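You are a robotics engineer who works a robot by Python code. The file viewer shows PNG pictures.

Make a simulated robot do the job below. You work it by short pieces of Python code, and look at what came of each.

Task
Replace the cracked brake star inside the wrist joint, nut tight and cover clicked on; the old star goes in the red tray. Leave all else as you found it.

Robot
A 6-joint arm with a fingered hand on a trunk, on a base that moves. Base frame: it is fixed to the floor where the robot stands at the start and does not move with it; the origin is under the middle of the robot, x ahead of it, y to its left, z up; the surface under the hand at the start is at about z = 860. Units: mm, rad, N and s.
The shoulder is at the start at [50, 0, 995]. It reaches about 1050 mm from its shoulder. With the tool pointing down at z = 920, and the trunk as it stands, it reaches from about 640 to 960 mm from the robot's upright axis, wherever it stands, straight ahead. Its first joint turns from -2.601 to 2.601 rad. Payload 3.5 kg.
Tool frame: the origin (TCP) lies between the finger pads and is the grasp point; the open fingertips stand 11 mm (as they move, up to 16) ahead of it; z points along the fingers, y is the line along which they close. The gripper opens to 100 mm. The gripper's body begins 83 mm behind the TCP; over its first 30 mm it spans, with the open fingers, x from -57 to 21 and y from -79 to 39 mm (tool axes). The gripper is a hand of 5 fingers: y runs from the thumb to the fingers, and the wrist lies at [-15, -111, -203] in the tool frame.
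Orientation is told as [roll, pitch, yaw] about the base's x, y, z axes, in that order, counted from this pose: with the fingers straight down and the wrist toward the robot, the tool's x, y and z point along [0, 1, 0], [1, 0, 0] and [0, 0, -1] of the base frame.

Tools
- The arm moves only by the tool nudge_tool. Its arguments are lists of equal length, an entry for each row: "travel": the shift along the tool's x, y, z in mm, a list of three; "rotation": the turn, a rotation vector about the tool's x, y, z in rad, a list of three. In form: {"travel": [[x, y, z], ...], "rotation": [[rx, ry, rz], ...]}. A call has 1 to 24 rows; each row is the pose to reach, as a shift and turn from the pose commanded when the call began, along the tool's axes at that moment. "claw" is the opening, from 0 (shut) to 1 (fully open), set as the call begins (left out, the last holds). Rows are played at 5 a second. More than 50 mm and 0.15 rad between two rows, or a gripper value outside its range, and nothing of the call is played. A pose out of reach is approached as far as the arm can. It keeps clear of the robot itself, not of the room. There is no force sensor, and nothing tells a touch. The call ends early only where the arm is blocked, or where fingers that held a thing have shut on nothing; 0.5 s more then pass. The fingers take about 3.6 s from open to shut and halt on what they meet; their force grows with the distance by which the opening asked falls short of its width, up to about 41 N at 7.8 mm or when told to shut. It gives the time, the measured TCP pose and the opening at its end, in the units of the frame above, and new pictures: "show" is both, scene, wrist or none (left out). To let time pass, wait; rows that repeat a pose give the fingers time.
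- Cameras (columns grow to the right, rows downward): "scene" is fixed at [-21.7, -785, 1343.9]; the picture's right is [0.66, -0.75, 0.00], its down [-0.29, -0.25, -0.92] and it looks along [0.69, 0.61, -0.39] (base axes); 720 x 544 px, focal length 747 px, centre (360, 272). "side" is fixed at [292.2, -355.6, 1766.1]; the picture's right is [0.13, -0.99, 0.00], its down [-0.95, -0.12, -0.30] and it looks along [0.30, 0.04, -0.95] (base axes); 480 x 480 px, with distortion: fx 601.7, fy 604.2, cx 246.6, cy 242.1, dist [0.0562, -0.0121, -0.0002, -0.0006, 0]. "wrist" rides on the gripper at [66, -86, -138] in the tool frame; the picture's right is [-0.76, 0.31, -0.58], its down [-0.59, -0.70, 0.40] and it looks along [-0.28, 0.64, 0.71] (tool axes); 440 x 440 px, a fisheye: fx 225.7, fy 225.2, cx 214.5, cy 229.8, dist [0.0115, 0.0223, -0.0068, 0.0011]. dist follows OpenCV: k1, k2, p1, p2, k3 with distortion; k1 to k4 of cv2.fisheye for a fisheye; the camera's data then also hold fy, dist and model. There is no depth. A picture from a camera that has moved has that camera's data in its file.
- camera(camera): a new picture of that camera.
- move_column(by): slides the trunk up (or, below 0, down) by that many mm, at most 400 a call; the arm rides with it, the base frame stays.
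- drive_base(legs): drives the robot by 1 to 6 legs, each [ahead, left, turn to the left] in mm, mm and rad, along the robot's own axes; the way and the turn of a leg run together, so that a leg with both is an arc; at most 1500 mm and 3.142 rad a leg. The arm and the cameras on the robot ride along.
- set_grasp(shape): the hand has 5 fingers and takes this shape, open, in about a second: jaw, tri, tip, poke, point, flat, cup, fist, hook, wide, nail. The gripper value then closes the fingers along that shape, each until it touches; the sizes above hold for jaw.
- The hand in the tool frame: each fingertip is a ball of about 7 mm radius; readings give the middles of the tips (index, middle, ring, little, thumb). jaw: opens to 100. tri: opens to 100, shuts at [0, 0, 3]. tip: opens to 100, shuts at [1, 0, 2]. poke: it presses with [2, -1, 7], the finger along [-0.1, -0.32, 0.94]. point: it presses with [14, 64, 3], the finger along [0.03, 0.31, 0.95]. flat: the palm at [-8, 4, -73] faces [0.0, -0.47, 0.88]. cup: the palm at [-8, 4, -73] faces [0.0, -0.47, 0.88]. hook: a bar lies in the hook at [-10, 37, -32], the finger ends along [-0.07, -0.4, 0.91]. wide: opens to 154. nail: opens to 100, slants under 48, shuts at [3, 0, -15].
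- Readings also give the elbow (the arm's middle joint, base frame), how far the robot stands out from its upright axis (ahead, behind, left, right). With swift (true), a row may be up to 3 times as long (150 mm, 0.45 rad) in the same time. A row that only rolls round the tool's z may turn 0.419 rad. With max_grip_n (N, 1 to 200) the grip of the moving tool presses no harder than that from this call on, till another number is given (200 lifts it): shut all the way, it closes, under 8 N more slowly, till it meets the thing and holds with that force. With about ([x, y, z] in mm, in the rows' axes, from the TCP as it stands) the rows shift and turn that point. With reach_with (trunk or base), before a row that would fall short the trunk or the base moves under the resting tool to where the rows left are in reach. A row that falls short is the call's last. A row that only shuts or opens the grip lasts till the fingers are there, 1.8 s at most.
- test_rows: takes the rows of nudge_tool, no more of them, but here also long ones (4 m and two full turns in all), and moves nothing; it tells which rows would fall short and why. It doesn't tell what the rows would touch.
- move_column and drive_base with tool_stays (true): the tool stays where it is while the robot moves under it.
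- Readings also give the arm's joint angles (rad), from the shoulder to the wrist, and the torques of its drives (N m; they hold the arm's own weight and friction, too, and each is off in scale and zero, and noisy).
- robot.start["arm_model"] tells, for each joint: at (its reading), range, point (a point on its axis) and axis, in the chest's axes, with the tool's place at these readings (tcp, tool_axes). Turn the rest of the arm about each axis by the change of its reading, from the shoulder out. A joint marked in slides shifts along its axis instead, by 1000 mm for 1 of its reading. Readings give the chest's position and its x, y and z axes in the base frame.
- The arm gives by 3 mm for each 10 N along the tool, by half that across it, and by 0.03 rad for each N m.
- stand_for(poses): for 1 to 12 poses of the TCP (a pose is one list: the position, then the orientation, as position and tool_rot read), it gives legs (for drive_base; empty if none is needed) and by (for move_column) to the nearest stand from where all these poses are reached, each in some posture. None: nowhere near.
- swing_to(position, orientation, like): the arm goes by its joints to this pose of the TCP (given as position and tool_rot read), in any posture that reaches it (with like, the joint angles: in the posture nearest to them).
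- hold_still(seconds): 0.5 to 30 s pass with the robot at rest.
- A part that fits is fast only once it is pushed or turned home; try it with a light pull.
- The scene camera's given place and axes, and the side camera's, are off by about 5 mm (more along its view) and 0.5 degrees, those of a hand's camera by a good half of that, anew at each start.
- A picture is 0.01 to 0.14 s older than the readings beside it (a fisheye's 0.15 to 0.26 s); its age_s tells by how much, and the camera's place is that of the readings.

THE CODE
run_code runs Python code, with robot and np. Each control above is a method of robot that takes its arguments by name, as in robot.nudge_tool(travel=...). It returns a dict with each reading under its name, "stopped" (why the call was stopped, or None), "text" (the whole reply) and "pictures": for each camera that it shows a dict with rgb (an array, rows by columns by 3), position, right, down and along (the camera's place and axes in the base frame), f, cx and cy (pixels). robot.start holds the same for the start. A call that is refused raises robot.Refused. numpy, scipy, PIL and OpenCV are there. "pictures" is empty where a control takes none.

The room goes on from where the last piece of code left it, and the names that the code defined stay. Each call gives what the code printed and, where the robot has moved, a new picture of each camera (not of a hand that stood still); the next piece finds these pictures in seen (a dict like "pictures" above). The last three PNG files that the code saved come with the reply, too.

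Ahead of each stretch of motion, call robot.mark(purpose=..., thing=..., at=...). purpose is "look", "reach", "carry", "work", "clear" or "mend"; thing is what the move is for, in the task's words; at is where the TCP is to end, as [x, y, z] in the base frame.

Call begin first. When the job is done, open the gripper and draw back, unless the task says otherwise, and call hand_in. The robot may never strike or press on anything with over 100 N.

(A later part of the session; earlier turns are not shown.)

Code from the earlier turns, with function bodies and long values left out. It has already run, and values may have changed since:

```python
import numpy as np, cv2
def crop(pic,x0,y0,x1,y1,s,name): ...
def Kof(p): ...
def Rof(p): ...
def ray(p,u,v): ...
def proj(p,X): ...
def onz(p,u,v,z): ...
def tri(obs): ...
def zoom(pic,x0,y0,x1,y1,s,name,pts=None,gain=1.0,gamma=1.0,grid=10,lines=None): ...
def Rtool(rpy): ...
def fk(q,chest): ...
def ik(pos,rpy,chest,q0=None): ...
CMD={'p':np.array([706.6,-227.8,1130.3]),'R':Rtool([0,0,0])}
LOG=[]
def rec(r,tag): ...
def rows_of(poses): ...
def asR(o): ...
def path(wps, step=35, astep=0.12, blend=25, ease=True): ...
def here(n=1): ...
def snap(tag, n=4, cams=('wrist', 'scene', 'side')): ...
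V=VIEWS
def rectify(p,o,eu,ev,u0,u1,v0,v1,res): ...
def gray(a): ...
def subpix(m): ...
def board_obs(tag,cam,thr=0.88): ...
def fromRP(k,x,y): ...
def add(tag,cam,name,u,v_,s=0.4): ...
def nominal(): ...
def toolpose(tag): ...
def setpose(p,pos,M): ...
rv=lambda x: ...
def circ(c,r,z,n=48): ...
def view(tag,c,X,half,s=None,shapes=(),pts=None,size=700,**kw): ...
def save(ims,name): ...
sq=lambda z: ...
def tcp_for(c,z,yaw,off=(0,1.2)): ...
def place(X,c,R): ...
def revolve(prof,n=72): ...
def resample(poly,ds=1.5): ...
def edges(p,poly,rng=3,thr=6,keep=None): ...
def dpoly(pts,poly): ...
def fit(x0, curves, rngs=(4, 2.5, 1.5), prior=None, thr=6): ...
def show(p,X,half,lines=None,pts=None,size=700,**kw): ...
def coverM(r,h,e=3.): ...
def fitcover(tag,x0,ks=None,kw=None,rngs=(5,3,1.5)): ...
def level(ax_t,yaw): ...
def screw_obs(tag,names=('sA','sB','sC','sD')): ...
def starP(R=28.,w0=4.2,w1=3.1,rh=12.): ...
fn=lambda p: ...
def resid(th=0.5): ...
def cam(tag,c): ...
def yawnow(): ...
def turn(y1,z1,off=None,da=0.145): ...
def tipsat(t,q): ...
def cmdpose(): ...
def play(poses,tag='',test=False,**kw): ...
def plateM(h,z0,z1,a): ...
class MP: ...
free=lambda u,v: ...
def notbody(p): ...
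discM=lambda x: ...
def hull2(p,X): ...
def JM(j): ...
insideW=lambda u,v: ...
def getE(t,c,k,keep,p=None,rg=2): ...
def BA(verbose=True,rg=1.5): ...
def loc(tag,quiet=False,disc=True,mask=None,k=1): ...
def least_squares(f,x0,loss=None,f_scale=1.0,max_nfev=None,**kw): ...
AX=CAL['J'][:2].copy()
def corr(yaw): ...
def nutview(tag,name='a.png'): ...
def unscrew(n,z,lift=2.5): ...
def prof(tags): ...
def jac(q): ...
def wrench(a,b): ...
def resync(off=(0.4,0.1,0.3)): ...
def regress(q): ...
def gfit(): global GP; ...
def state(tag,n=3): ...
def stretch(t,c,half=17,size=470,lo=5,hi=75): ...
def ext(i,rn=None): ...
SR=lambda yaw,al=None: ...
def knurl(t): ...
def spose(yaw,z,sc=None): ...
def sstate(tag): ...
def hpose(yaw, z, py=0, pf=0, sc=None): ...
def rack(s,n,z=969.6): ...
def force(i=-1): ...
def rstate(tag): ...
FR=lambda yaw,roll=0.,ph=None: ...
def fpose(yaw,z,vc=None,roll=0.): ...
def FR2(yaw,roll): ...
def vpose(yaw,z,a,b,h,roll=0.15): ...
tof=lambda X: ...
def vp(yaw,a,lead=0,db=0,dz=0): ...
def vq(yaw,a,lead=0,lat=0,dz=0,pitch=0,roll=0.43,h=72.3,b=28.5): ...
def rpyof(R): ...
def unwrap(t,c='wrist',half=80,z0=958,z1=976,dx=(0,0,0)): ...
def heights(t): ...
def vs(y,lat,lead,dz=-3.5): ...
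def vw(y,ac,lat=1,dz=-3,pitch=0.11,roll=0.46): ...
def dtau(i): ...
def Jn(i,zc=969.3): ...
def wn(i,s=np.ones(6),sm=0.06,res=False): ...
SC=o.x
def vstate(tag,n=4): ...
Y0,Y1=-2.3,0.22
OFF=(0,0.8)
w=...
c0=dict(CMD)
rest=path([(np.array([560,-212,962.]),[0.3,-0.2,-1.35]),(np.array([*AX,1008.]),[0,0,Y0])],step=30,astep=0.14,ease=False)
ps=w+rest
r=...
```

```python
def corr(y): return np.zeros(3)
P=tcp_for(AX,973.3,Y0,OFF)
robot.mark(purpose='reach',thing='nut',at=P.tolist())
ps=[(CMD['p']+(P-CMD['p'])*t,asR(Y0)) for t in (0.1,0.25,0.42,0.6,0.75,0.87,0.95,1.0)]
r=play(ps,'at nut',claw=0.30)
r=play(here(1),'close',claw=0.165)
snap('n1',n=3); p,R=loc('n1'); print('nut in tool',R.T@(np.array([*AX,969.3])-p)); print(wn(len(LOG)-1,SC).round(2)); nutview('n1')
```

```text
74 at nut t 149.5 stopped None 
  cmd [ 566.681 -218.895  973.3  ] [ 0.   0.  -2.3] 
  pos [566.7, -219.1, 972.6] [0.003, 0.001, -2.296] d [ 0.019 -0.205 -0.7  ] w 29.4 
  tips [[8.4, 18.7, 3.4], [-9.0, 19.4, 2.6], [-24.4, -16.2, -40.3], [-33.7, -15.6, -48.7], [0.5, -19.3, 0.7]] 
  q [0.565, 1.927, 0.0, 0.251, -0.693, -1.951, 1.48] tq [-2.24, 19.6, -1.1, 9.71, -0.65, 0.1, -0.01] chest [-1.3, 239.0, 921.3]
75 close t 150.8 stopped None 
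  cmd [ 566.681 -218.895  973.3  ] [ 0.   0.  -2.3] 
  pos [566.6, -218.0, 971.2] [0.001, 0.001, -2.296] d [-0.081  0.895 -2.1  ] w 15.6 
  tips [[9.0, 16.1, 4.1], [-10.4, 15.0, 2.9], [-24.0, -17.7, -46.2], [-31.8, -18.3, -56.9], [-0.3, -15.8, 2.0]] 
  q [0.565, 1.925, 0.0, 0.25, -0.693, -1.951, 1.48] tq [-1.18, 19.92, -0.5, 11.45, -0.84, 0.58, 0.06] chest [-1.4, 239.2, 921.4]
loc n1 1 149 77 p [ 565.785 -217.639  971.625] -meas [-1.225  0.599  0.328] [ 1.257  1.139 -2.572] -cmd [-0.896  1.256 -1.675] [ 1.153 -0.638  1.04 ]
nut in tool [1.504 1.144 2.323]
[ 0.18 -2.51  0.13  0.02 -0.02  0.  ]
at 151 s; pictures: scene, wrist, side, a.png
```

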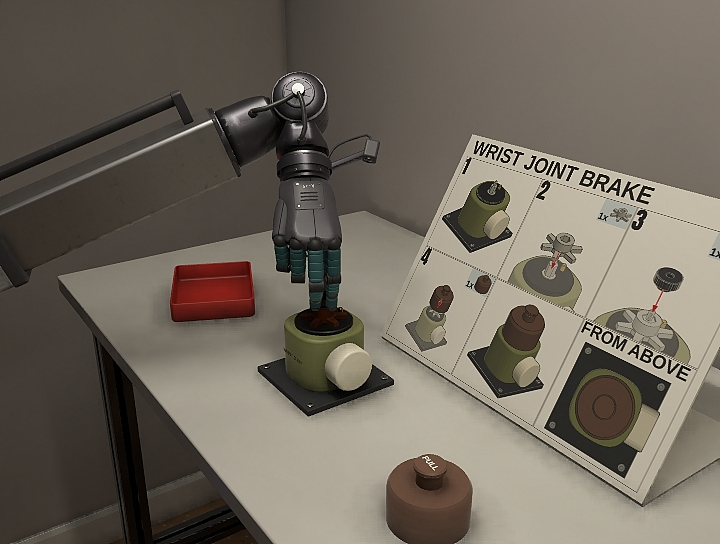

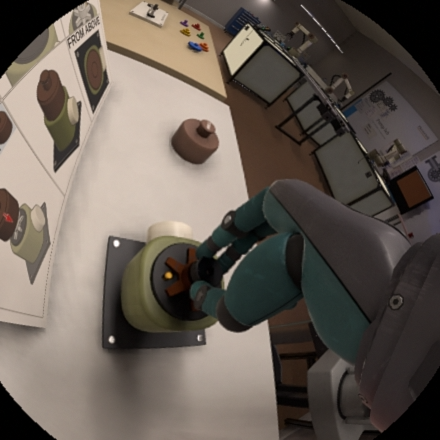

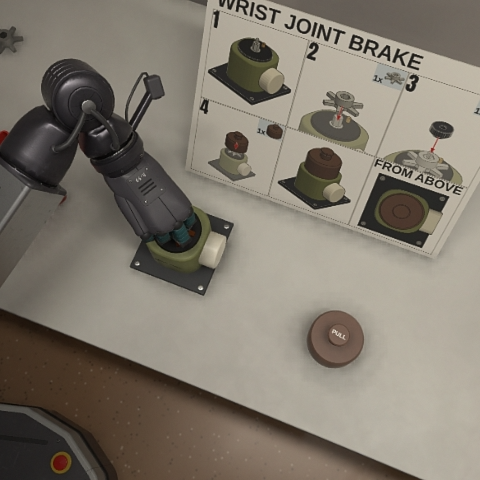

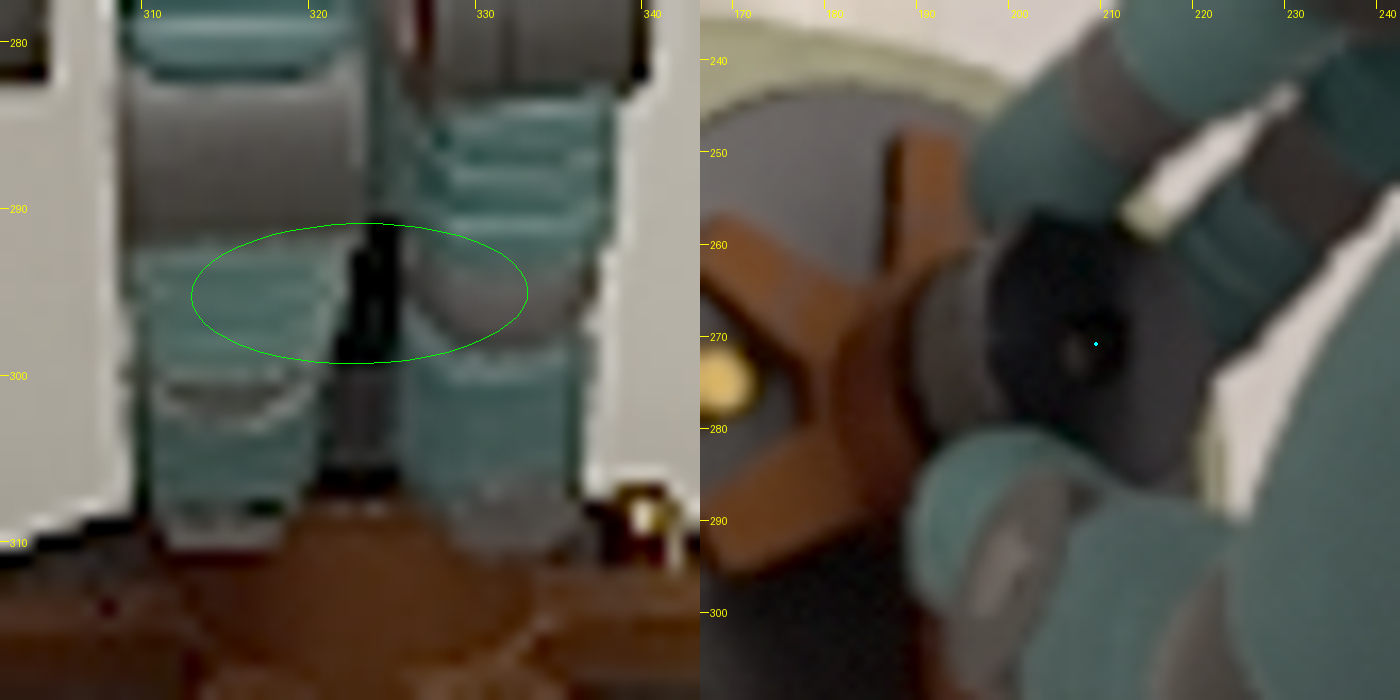

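```python
robot.mark(purpose='work',thing='nut',at=tcp_for(AX,973.6,Y1,OFF).tolist())
r=play(turn(Y1,973.6),'unscrew')
snap('n2',n=6); p,R=loc('n2'); print('nut in tool',R.T@(np.array([*AX,969.3])-p)); print(wn(len(LOG)-1,SC).round(2)); nutview('n2')
print(gray(V['n2']['scene']['rgb'])[286:310,310:337].round().astype(int))
```

```text
76 unscrew t 155.1 stopped None 
  cmd [ 565.367 -219.666  973.6  ] [0.   0.   0.22] 
  pos [565.7, -220.5, 973.3] [-0.008, 0.0, 0.221] d [ 0.333 -0.834 -0.3  ] w 19.1 
  tips [[9.0, 16.1, 4.1], [-8.4, 14.8, 4.5], [-23.4, -18.8, -54.8], [-32.2, -17.3, -62.2], [0.0, -16.9, 1.6]] 
  q [0.883, 1.948, 0.0, 0.213, 0.564, -1.606, -0.983] tq [-3.91, 18.57, -0.59, 8.63, 1.42, -0.01, 0.16] chest [-1.6, 238.5, 921.3]
loc n2 9 141 76 p [ 565.443 -220.36   973.106] -meas [0.26  0.113 0.007] [  0.451   0.377 -13.195] -cmd [ 0.076 -0.694 -0.494] [ -6.985  -1.251 -11.75 ]
nut in tool [0.731 0.87  3.8  ]
[-0.01  3.02  0.21  0.02 -0.01 -0.07]
[[ 33  32  55  48  38  40  21  11  81  68   5  18  17  18  18  19  18  18  15   0  56 164 171  16   4  22  28]
 [ 40  61  44  41  42  32  32  32  29  19  10  18  19  19  19  18  17  16  13   1  56 172 139   0  13  22  27]
 [ 48  40  40  42  44  28  33  36  36  31  12  18  18  18  18  18  17  15  13   0  59 183 124   0  14  20  24]
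 [ 37  40  41  43  47  28  30  27  30  42  11  18  19  19  19  18  17  17  12   0 107 192  71   3  21  21  17]
 [ 37  41  39  43  35  19  32  62  69  37  10  14  17  18  18  17  15  15  12   0 141 154   0  13  23  33  45]
 [ 35  40  40  45  25  18 253  64  73  33   0   6   7   5   4   5   4   4   2   0 147 190   2  11  19  20  27]
 [ 34  38  39  27  26  13 149  66  82  32   1   6   4   1   2   5   4   6   5   0   0   0  15  28  35  40  34]
 [ 24  26  24  26  31  22  45  73  70  32   3   7  34  71  36  10   8   6   7   6   5   3   0  26  34  40  46]
 [ 22  22  24  22  30  26  68  78  73  32   0   0   0   0   0   0  20   5   7   6   6   6   4   3  30  34  39]
 [ 22  23  22  20  32  29  53  95  35  25   0   0   0   0   0   0  19   4   6   6   7   5   2   2  28  30  31]
 [ 14  23  24  20  28  32  26  23  21  78   0   7  10  10  10   7   6   6   7   6   4   0   9  54  24  31  32]
 [ 16  20  20  19  25  33  32  31  22  60  62   0   3   4   5   6   1   0   0   0  12  16  32  57  23  35  35]
 [  8  17  15  16  16  31  32  28  32  58  75  26   0  42   0   9  39  32  40  34  32  37  35  51  18  31  32]
 [ 45  39  43  28  26  25  24  34  55  54  59  64  56  75  74  25  40  27  26  32  33  32  34  29  15  28  30]
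 [ 44  45  49  49  50  42  61  56  44  63  50  77  24   6  15  25  27  27  24  31  32  32  34  23  18   5  15]
 [ 46  42  41  42  47  49  47  44  74  49  46  68  38  12  20  28  27  28  24  32  31  32  29   4 144  92  30]
 [ 38  39  42  42  44  44  42  40  59  42  72  57  43  10  24  27  27  31  21  32  31  29  12  68 185 173 184]
 [ 42  37  37  37  38  38  34  60  44  42  60  49  54  19  25  26  27  30  24  30  33  30  91 208 166 152 153]
 [ 33  39  43  44  44  49  49  45  36  69  47  49  62  17  24  26  39  32  36  49  26   2   0 112 189 166 157]
 [ 33  37  35  34  32  34  34  32  68  48  47  55  27  25  37  19  20  13  16  12   6  11   4   0  80 130 149]
 [ 16  38  41  46  47  49  56  56  45  43  44  52   0   0   0   1   2   3  25  12  13  13  11   3   8   2 104]
 [ 25  38  37  37  36  32  36  33  40  40  52  29   6  12  11  28  22  32  21  13  12  11   7  20  19  10  25]
 [ 21  25  15  27  32  34  38  41  35  38  37   7  20  25  28  14  15  14  13  12  10   8  28  25  23  20  10]
 [  7  21  26  20  19  19  36  52  55  31   1   7  11  11  12  13  14  13  12  18  23  28  26  21  23  24  20]]
at 155 s; pictures: scene, wrist, side, a.png
```

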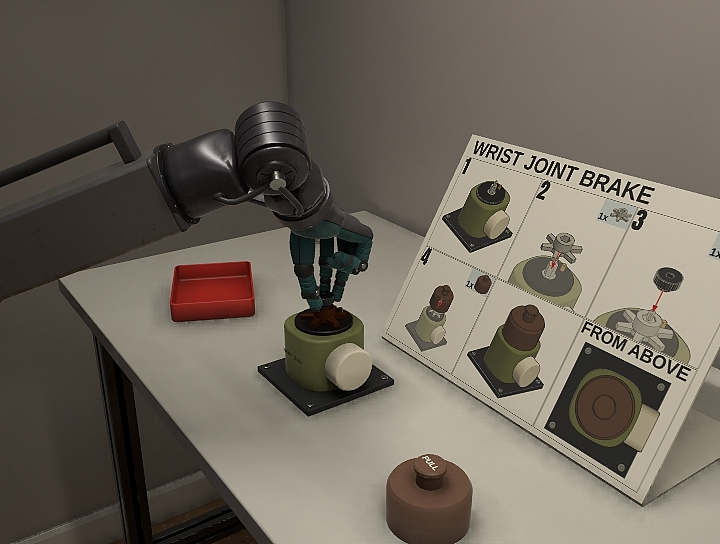

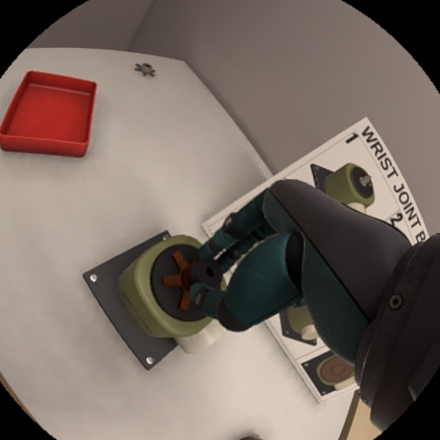

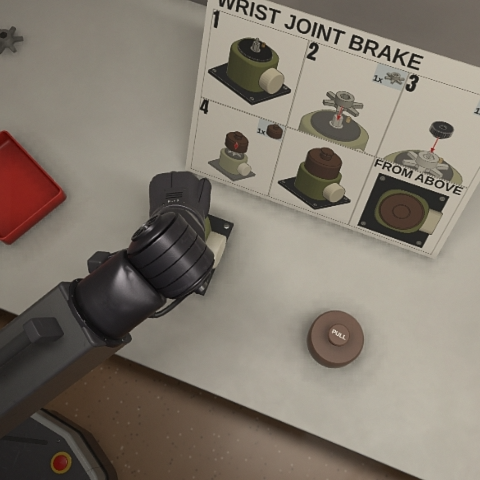

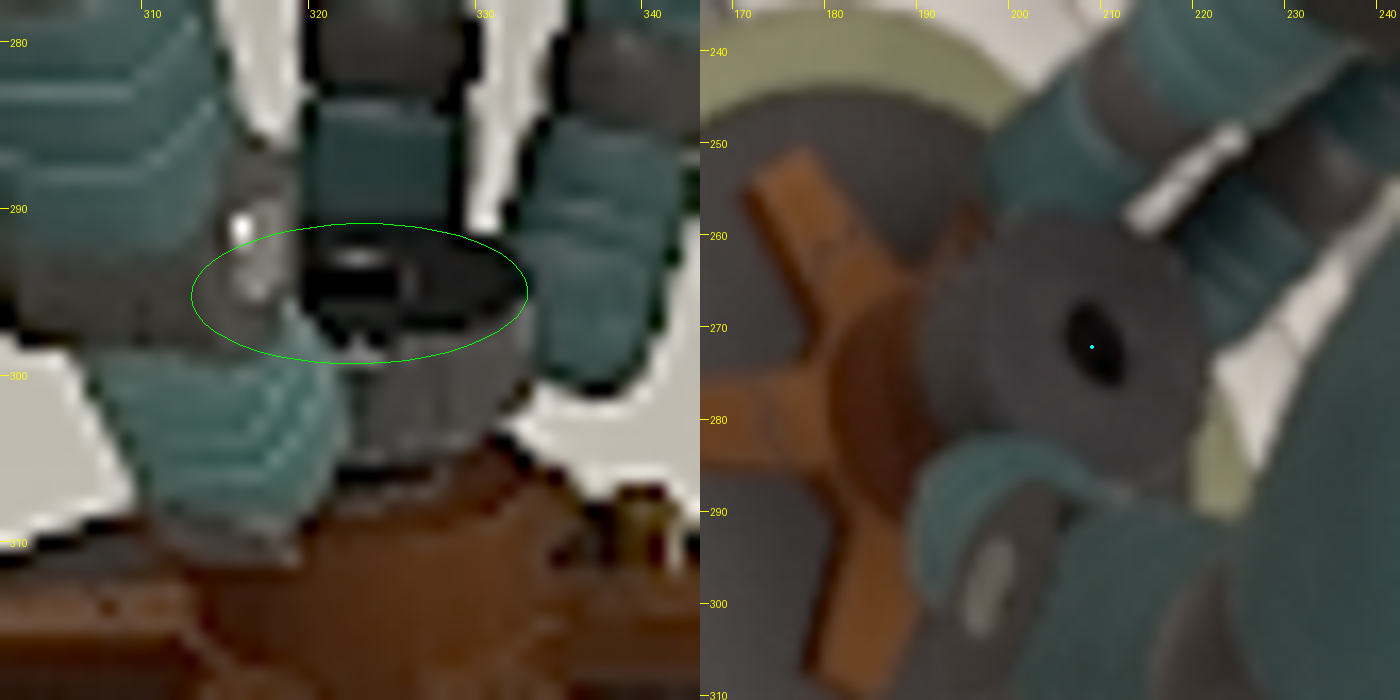

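```python
def rolls(y0,y1,P,mx=0.40):
    n=int(np.ceil(abs(y1-y0)/mx+0.7)); w=np.ones(n); w[0]=w[-1]=0.65; return [(P,asR(y0+(y1-y0)*t)) for t in np.cumsum(w)/w.sum()]
def stroke(tag,z,ya,yb,lift=0,claw=0.165):
    s=np.sign(yb-ya); P=np.array([*AX,z]); y=yawnow()
    robot.mark(purpose='work',thing='nut',at=[*AX,z+lift])
    play(here(1)+[(P,asR(y-0.12*s))]+rolls(y-0.12*s,ya,P),'back',claw=0.33)
    r=play(here(1)+rolls(ya,yb-0.13*s,P)+[(P+[0,0,lift],asR(yb))],tag,claw=claw)
    if r['stopped']: resync()
    snap(tag,n=5); p,R=loc(tag); print('nut in tool',R.T@(np.array([*AX,969.3])-p)); print(wn(len(LOG)-1,SC).round(2)); nutview(tag)
    print(gray(V[tag]['scene']['rgb'])[286:310,320:337].round().astype(int))
stroke('n3',973.3,Y0,Y1,lift=2.5)
```

```text
77 back t 158.2 stopped None 
  cmd [ 566.148 -219.491  973.3  ] [ 0.   0.  -2.3] 
  pos [566.3, -218.8, 974.6] [0.007, -0.004, -2.304] d [0.152 0.691 1.3  ] w 33.1 
  tips [[8.5, 23.0, 3.5], [-9.5, 23.4, 4.1], [-22.6, -17.2, -41.8], [-33.5, -16.2, -49.0], [0.0, -23.9, 2.8]] 
  q [0.564, 1.929, 0.0, 0.25, -0.698, -1.951, 1.485] tq [-2.6, 18.45, -0.61, 9.55, -0.51, 0.04, -0.02] chest [-1.4, 239.0, 921.3]
78 n3 t 161.1 stopped None 
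  cmd [ 566.148 -219.491  975.8  ] [0.   0.   0.22] 
  pos [564.8, -220.5, 974.0] [0.004, -0.001, 0.22] d [-1.348 -1.009 -1.8  ] w 15.7 
  tips [[8.3, 14.9, 4.1], [-9.6, 15.2, 3.7], [-22.6, -19.5, -55.9], [-31.4, -16.7, -61.7], [1.4, -16.6, 3.3]] 
  q [0.883, 1.95, 0.0, 0.215, 0.567, -1.613, -0.976] tq [-2.07, 21.03, -0.71, 12.83, 1.26, 0.93, -0.01] chest [-1.5, 238.8, 921.3]
loc n3 7 141 76 p [ 565.373 -219.547  974.   ] -meas [ 0.612  0.648 -0.214] [ -5.648   0.643 -18.176] -cmd [-0.775 -0.055 -1.8  ] [ -2.14    0.366 -18.318]
nut in tool [-0.092  0.775  4.699]
[ 0.48 -1.04  4.12  0.03 -0.02  0.01]
[[ 16  19  19  18  17  14  15  12   0  95 156 151 144   0  16  24  29]
 [ 17  19  18  17  17  16  14   9   0 138 156 159  74   0  16  23  26]
 [ 16  18  17  17  15  16  16  10   0 134 153 171  72   4  17  18  19]
 [ 17  20  18  17  17  16  15   8   0 148 155 155   0  20  30  37  44]
 [ 11  12  16  14  13  12   5   7   0 187 186 140   0  16  22  27  32]
 [ 12  10  10   9   8   7   6   9   0   0  68 134  15  31  36  25  19]
 [ 12  12  10   7   6   7   7   9   9   5   0   0  14  31  39  46  49]
 [  9  11  29  53  33  17   7  10  10  10   9  10   6  20  38  39  42]
 [  3   0   0   0   0   0   5  10  11  11   9  12   8   8  30  32  33]
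 [  6   4   1   4   5   9  11  10  11  11   9  11   8   7  34  35  35]
 [  0  12  14  13  12  11  10  11  11  10   8  14  17   8  30  34  33]
 [ 38   1   0   0   1   1   2   4   4  18  17  23  27  15  28  32  33]
 [ 74  55  60  66  71  61  58  44  35  31  35  28  26   0  24  28  30]
 [ 64  43  32  39  41  17  21  28  28  29  30  27  36   0  15  22  25]
 [ 62  51   9  17  20  23  26  27  28  29  30  27  30   0  74   0   1]
 [ 50  68  12  21  24  24  25  27  28  29  29  26  19  19 186 191 163]
 [ 48  60  12  22  24  25  26  27  28  30  30  21   1 143 165 153 154]
 [ 51  51  14  22  23  24  25  27  27  31  33  23 126 186 158 151 152]
 [ 57  36  21  27  27  28  30  37  48  26  19   1   0 105 184 165 156]
 [ 54   0   8   7   5  26   8   0   0   4  11  11   3   0  79 141 148]
 [ 16   0   0   0   0   0   0   4  23  14  12  12   9   3   7   2 104]
 [  1  15  22  16  26  26  42  29  20  14  11  10   6  20  20  11  25]
 [ 11  12  17  16  25  10  12  12  12  12  10   6  25  25  23  21  12]
 [  9  10  10  11   9  12  13  12  11  18  22  28  26  21  23  24  19]]
at 161 s; pictures: scene, wrist, side, a.png
```

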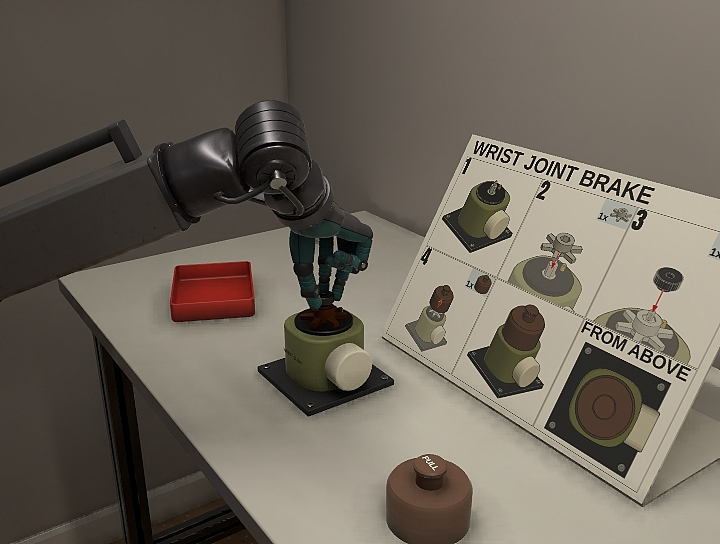

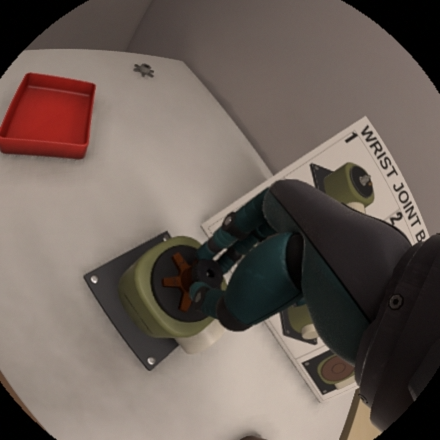

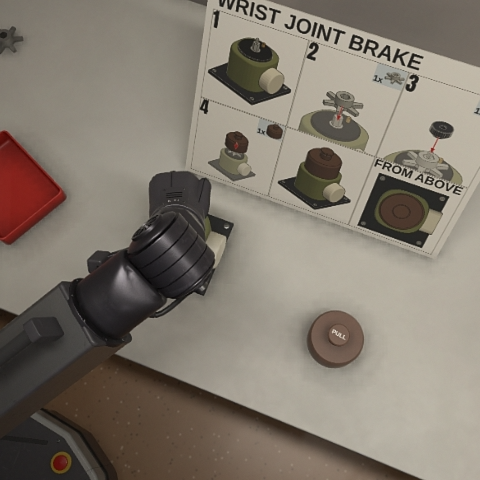

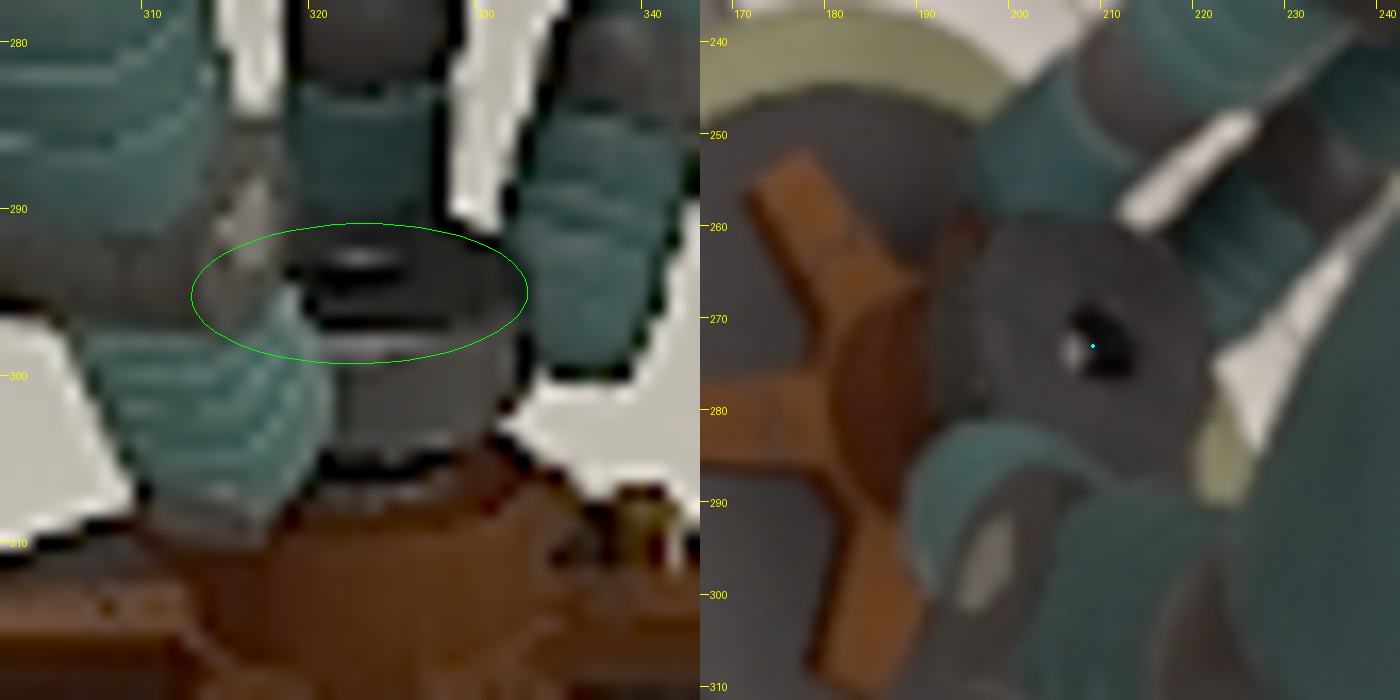

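```python
stroke('n4',973.6,Y0,Y1,lift=2.5)
```

```text
79 back t 164.4 stopped None 
  cmd [ 566.148 -219.491  973.6  ] [ 0.   0.  -2.3] 
  pos [566.2, -220.0, 974.6] [0.006, -0.005, -2.304] d [ 0.052 -0.509  1.   ] w 34.0 
  tips [[8.7, 23.9, 4.4], [-8.9, 23.9, 3.2], [-22.8, -16.6, -41.2], [-33.4, -16.9, -49.1], [0.3, -25.3, 3.4]] 
  q [0.565, 1.927, 0.0, 0.251, -0.698, -1.951, 1.484] tq [-2.57, 19.16, -0.55, 9.11, -0.63, 0.06, -0.05] chest [-1.3, 239.0, 921.3]
80 n4 t 167.3 stopped None 
  cmd [ 566.148 -219.491  976.1  ] [0.   0.   0.22] 
  pos [564.4, -218.9, 974.0] [-0.003, 0.001, 0.219] d [-1.748  0.591 -2.1  ] w 17.2 
  tips [[9.7, 14.3, 2.9], [-9.1, 16.1, 2.7], [-22.8, -18.8, -54.4], [-32.1, -17.6, -62.4], [1.2, -16.2, 2.6]] 
  q [0.883, 1.95, 0.0, 0.213, 0.564, -1.607, -0.977] tq [-1.93, 20.27, -0.51, 17.02, 1.14, 1.94, -0.05] chest [-1.8, 239.0, 921.3]
loc n4 8 141 75 p [ 565.02  -219.106  973.889] -meas [ 1.139 -0.289 -0.17 ] [  0.135  -3.448 -18.556] -cmd [-1.128  0.386 -2.211] [ -3.24   -2.866 -19.805]
nut in tool [-0.585  1.019  4.593]
[ 3.66 -3.96  3.58  0.03 -0.02 -0.06]
[[ 19  17  17  16  15  16  12   0  79 158 140 175   0  11  20  24  28]
 [ 17  19  18  17  16  15  12   0  91 155 149 187   4  16  11  18  22]
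 [ 17  18  17  16  15  14  10   0 135 153 158  75   4  23  32  41  35]
 [ 17  19  19  18  16  15  12   0 156 160 178  17   2  15  21  28  35]
 [ 10  11  14  10   8   7   6   0  71 156 182   0  27  32  40  27  23]
 [ 12  10   9   8   8   9   8   4   0   0   0   7  32  28  42  49  48]
 [ 12  13  12  10  21   7   9   9   8   9   8   7  12  27  39  43  43]
 [  8   4   3   2  28  11   6  10  10  11  10  12   8  17  37  35  38]
 [ 18   0   0   0   0   0   6  10  10  11  12  12   7  13  36  36  35]
 [  3  10  11   8   8  12  12  11  11   9   9   7  10  30  30  36  35]
 [  0   9  11  11  11  11  11  12  10   8   6  16  25  41  44  32  36]
 [ 39   0   0   0   0   1   2   4  18  18  23  31  38  42  39  28  32]
 [ 69  56  83  82  86  74  52  41  33  35  36  34  36  29  35  22  28]
 [ 71  33   1  11  14  15  29  24  32  31  33  33  35  28  26   2   4]
 [ 61  41  12  19  21  21  24  26  32  30  26  34  35  19 177 159  77]
 [ 53  45  12  21  22  23  25  27  32  31  23  24  21   5 185 162 166]
 [ 49  52  12  20  22  23  25  27  31  31  21  17  81 153 163 150 150]
 [ 51  55  12  18  22  22  25  28  35  35  46   6 144 191 158 151 150]
 [ 63  26  19  47  26  29  40  20  19  19   3   2   0 110 189 165 156]
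 [ 53   0   2   2  11   0   0   0   0   8  13  11   3   0  78 141 148]
 [  0   0   0   0   0   0   2  23  38  11  12  11   8   3   8   3 104]
 [ 11  32  30  28  29  42  39  26  20  12  12  10   7  20  21  12  20]
 [ 10  10  16  14  22  10  12  12  11  11  10   7  24  25  24  21  13]
 [  9  10   9  10  10  11  12  12  10  18  23  29  27  22  24  25  20]]
at 167 s; pictures: scene, wrist, side, a.png
```

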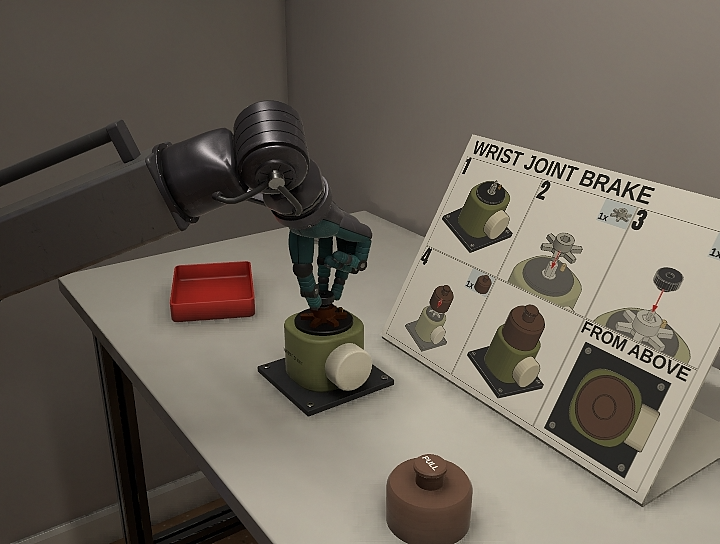

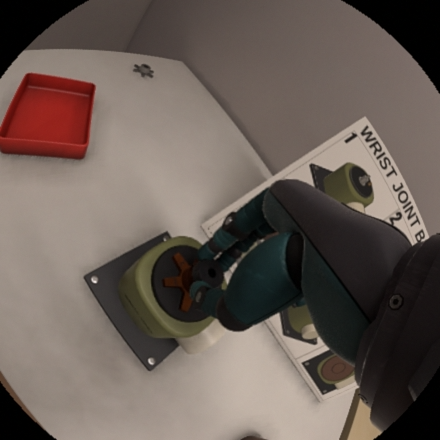

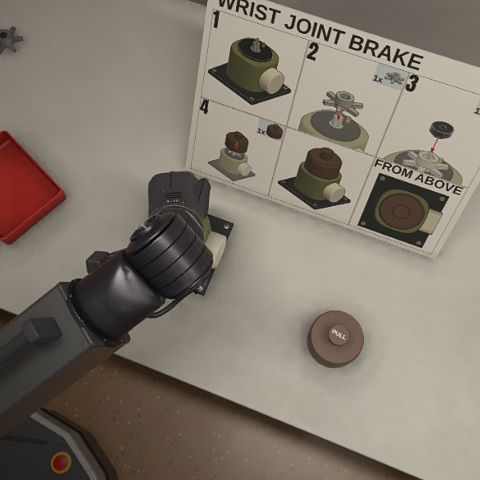

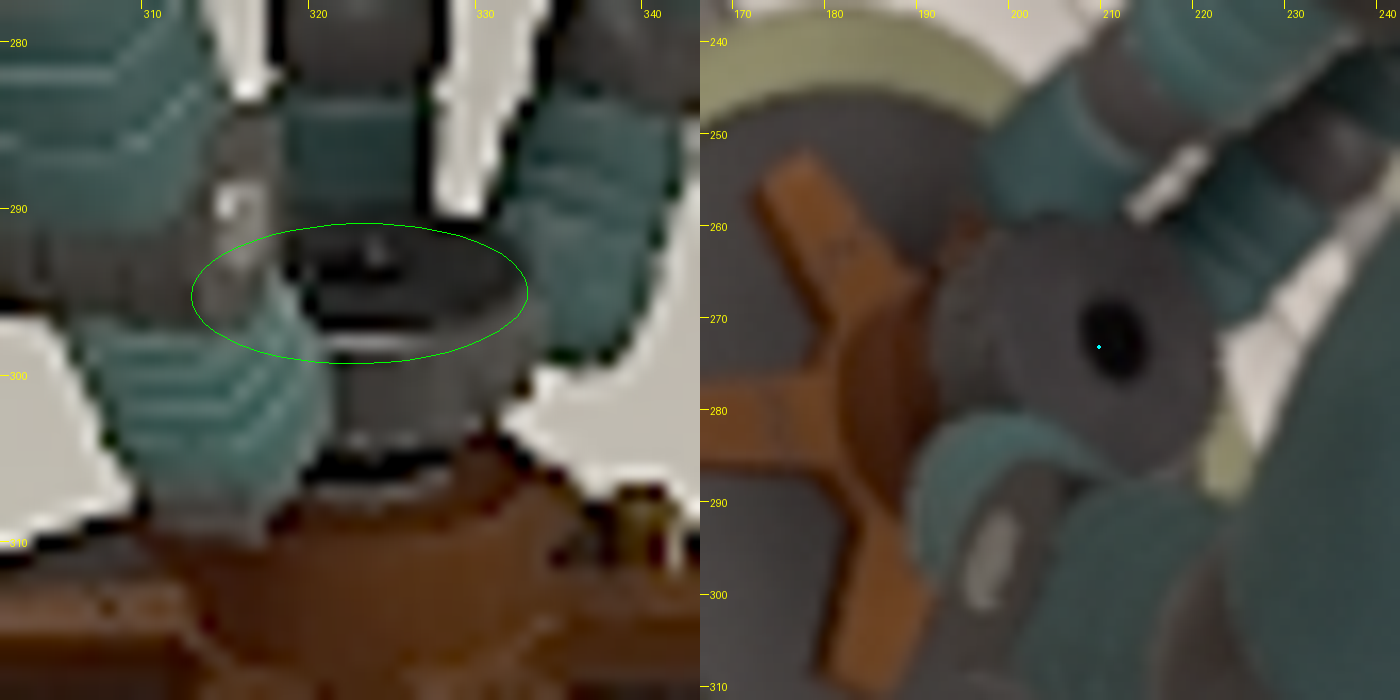

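```python
for tag,z in (('n5',974.0),('n6',974.4)):
    stroke(tag,z,Y0,Y1,lift=3.0)
    if LOG[-1]['r']['stopped'] or wn(len(LOG)-1,SC)[2]<1.8: break
```

```text
81 back t 170.3 stopped None 
  cmd [ 566.148 -219.491  974.   ] [ 0.   0.  -2.3] 
  pos [565.3, -220.6, 973.9] [0.007, 0.005, -2.298] d [-0.848 -1.109 -0.1  ] w 34.3 
  tips [[9.4, 22.7, 4.0], [-8.2, 23.9, 4.1], [-23.0, -17.0, -40.4], [-32.9, -16.2, -48.5], [-0.5, -25.3, 3.0]] 
  q [0.567, 1.929, 0.0, 0.25, -0.691, -1.948, 1.48] tq [-2.73, 19.09, -0.8, 8.47, -0.59, 0.14, 0.02] chest [-1.3, 238.9, 921.3]
82 n5 t 173.4 stopped None 
  cmd [ 566.148 -219.491  977.   ] [0.   0.   0.22] 
  pos [565.9, -220.0, 975.5] [0.001, -0.005, 0.223] d [-0.248 -0.509 -1.5  ] w 18.3 
  tips [[8.7, 15.7, 4.2], [-9.1, 15.1, 4.1], [-23.1, -19.1, -55.0], [-31.8, -17.4, -62.0], [0.4, -17.9, 3.3]] 
  q [0.885, 1.95, 0.0, 0.215, 0.571, -1.611, -0.977] tq [-3.36, 22.39, -0.58, 11.51, 1.32, 0.71, 0.05] chest [-1.4, 238.5, 921.3]
loc n5 9 140 78 p [ 566.057 -220.374  974.849] -meas [ 0.536 -0.161 -0.57 ] [ -4.992   2.08  -14.968] -cmd [-0.091 -0.883 -2.151] [ -3.06   -2.682 -12.517]
nut in tool [0.865 0.261 5.547]
[ 0.76  0.58  3.6  -0.06  0.05 -0.05]
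[[  9  13  13  14  14  13  13  12   8   0 162 153 160   0  17  21  26]
 [  6  14  14  14  14  13  13  12   7   0 161 161 154   0   7  16  20]
 [  6  13  14  13  13  12  12  13   6   0 157 172  42   8  29  34  42]
 [  4  12  13  13  14  15  14  12   3  34 189 188   0   9  19  26  32]
 [ 19  18  15  10  10   8   6   7   2   0 177 191   1  30  35  25  19]
 [  9  14  11   4   5   8   9   9   9   0   0   0   8  28  35  45  51]
 [ 12  13  38  65  44   9   8   8   9   7   7   6   3  26  36  38  42]
 [  0   0   5   0  11   6  12   9   9   9   9   9   6   6  34  30  33]
 [  0   0   0   0   0   0  11   9   9   9  10   9   6   0  34  32  34]
 [ 44  11   7   8  10  11   9   9  10   7   6   4  13  29  27  34  34]
 [ 75   0   4   7   7   4   2   3   4   2  18  30  24  27  23  31  31]
 [ 70  49  23   0   0  31  38  35  32  30  29  19  19  28  16  27  26]
 [ 56  70  64  75  76  63  49  29  26  27  28  20  21  23   4  14  19]
 [ 56  76  37  10  16  19  22  24  26  27  28  20  19  10  97   0   0]
 [ 54  66  58  15  23  26  25  27  27  26  28  22  12   0 175 193 167]
 [ 67  61  41  15  24  25  26  27  26  27  28  12   0  99 174 152 153]
 [ 56  57  70  16  24  25  25  26  26  27  28   5 155 181 156 149 150]
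 [ 50  61  34  18  24  25  25  27  31  42  22   1 139 186 156 151 150]
 [ 52  71  23  32  36  32  31  22  11  39   6   4   1 109 187 166 155]
 [ 62  35   0   0   0   0   0   0  19  10  12  11   4   0  79 140 148]
 [ 57   0   0  60  30   7  19  34  39  10  13  12  10   4   8   2 103]
 [ 29  10  31  90  44  33  35  24  19  12  12  11   8  20  20  11  26]
 [  2   6  12   8  16   8   9  12  13  12  10   8  23  24  24  20  12]
 [  3   9   7   9   8  10  11  12  12  17  23  28  26  21  24  24  19]]
83 back t 176.7 stopped None 
  cmd [ 566.148 -219.491  974.4  ] [ 0.   0.  -2.3] 
  pos [564.9, -219.1, 974.5] [0.003, 0.001, -2.297] d [-1.248  0.391  0.1  ] w 32.2 
  tips [[9.2, 23.4, 3.4], [-9.7, 23.0, 4.0], [-23.6, -16.5, -40.5], [-33.3, -15.9, -48.7], [0.1, -24.9, 3.4]] 
  q [0.565, 1.929, 0.0, 0.25, -0.695, -1.95, 1.478] tq [-1.87, 18.9, -0.62, 9.56, -0.54, 0.09, 0.06] chest [-1.4, 239.0, 921.3]
84 n6 t 179.4 stopped None 
  cmd [ 566.148 -219.491  977.4  ] [0.   0.   0.22] 
  pos [566.4, -219.8, 975.4] [-0.005, -0.001, 0.221] d [ 0.252 -0.309 -2.   ] w 16.9 
  tips [[10.1, 15.2, 4.1], [-9.3, 15.4, 3.9], [-22.9, -18.8, -49.2], [-31.7, -17.1, -57.6], [0.5, -18.3, 3.2]] 
  q [0.883, 1.951, 0.0, 0.215, 0.564, -1.609, -0.979] tq [-1.06, 20.22, -0.32, 8.55, 0.91, -0.24, 0.07] chest [-1.2, 238.6, 921.3]
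loc n6 7 140 79 p [ 566.375 -220.502  975.89 ] -meas [ 0.312 -0.511  0.174] [ -1.018  -2.063 -21.286] -cmd [ 0.227 -1.011 -1.51 ] [ -6.081  -4.541 -20.636]
nut in tool [ 1.082 -0.044  6.583]
[-4.02  1.2   3.06  0.04 -0.03 -0.01]
[[  6  11  13  12  11  11  11   7   0 109 155 144 151   0  12  21  25]
 [ 17  11  12  12  11  12  10   7   0 136 154 151 193   0   5  16  19]
 [ 15  10  13  11  11  10  10   5   0 134 153 161  78   3  26  32  40]
 [ 25   7  11  12  11  12   9   5   0 163 172 184  17   4  19  25  29]
 [ 22  13  14   8   8   7   8   6   0  81  54 170   0  28  33  24  30]
 [ 19  10  10   5   4   7   8   9   5   0   0   0   5  28  32  43  46]
 [ 12  11  45  63  46  22   6  10   9   8   8   8   6  21  34  37  40]
 [  0   0   0   0   0   2   3  10  10  10   9  10  11   2  28  32  32]
 [ 44   0   0   2   2   4   9  10  11   9   9  10   8   4  30  33  33]
 [ 89   0   9  11   9   9   9  10  10   9   7   8   9  34  28  34  35]
 [ 72  42   0   0   1   0   1   4   4  18  20  27  27  37  21  31  32]
 [ 65  65  25  54  31  60  52  39  24  28  23  24  32  30  17  27  27]
 [ 52  59  69  22  45  40  15  25  25  28  28  22  20  24   4  14  21]
 [ 46  71  76   9  19  22  24  25  25  27  28  21  26  17  94   0   0]
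 [ 46  60  80   9  22  25  24  25  25  26  28  20  16   7 203 190 166]
 [ 71  52  67  35  20  25  24  25  25  28  20   8   1 144 166 152 152]
 [ 60  49  71  36  20  24  24  25  24  27  18  60 176 173 153 150 150]
 [ 52  54  69  13  26  27  37  26  29  40   6   1 134 185 156 152 150]
 [ 53  62  35   7  10  15   4  13  10  30   7   4   1 108 188 166 155]
 [ 51  61   0   0   4   3   3  17  23  10  12  13   4   0  78 141 148]
 [ 65  22   0 101   0   2  34  43  40  10  13  13  10   4   8   2 103]
 [ 39  15  27 107  17  49  39  24  18  14  12  12   9  21  20  11  26]
 [  2   9  17  13  24  11  12  12  12  13  11   9  23  24  23  21  11]
 [  4  10  13  12  12  14  14  13  12  18  23  29  27  21  23  25  19]]
at 179 s; pictures: scene, wrist, side, a.png
```

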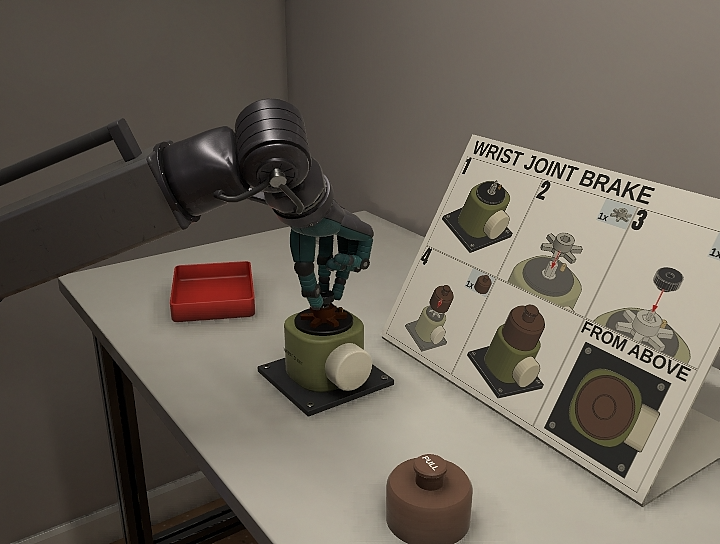

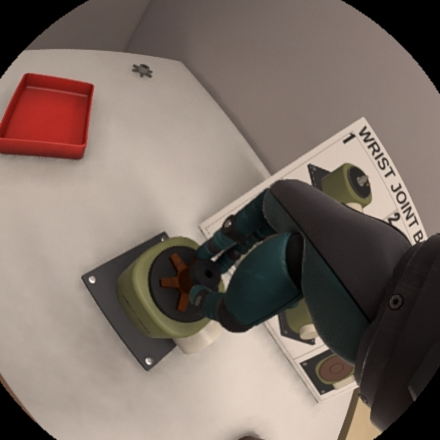

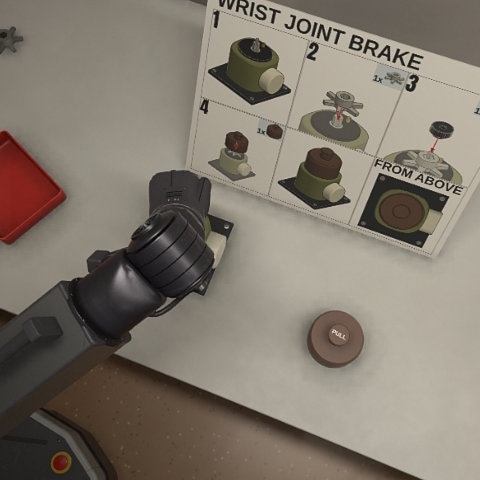

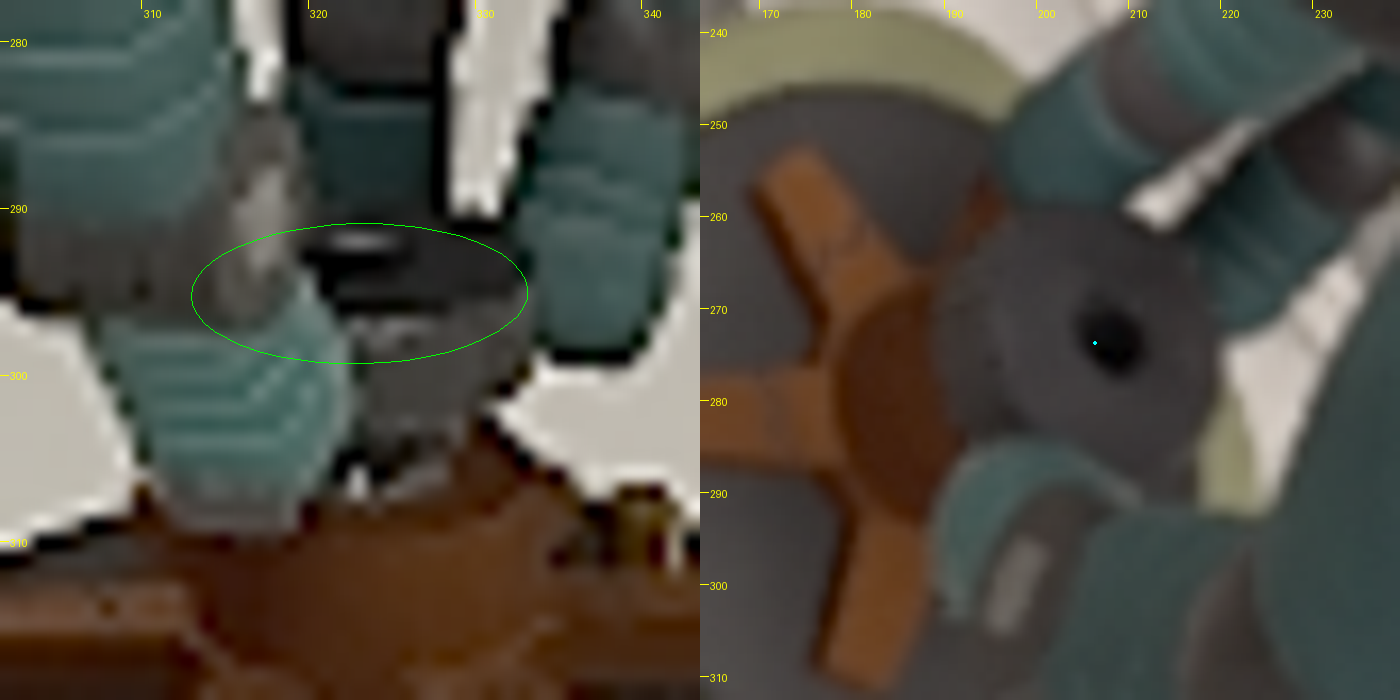

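```python
snap('n6b',n=16,cams=('scene','side'))
s=V['n6b']
save([zoom(s['scene'],472,175,512,210,14,None,grid=5),zoom(s['scene'],532,228,588,295,11,None,grid=5),zoom(s['scene'],620,260,690,350,9,None,grid=5)],'a.png')
save([zoom(s['side'],243,32,275,62,16,None,grid=5),zoom(s['side'],318,84,368,135,12,None,grid=5),zoom(s['side'],408,115,462,178,11,None,grid=5)],'b.png')
```

```text
at 179 s; pictures: a.png, b.png
```

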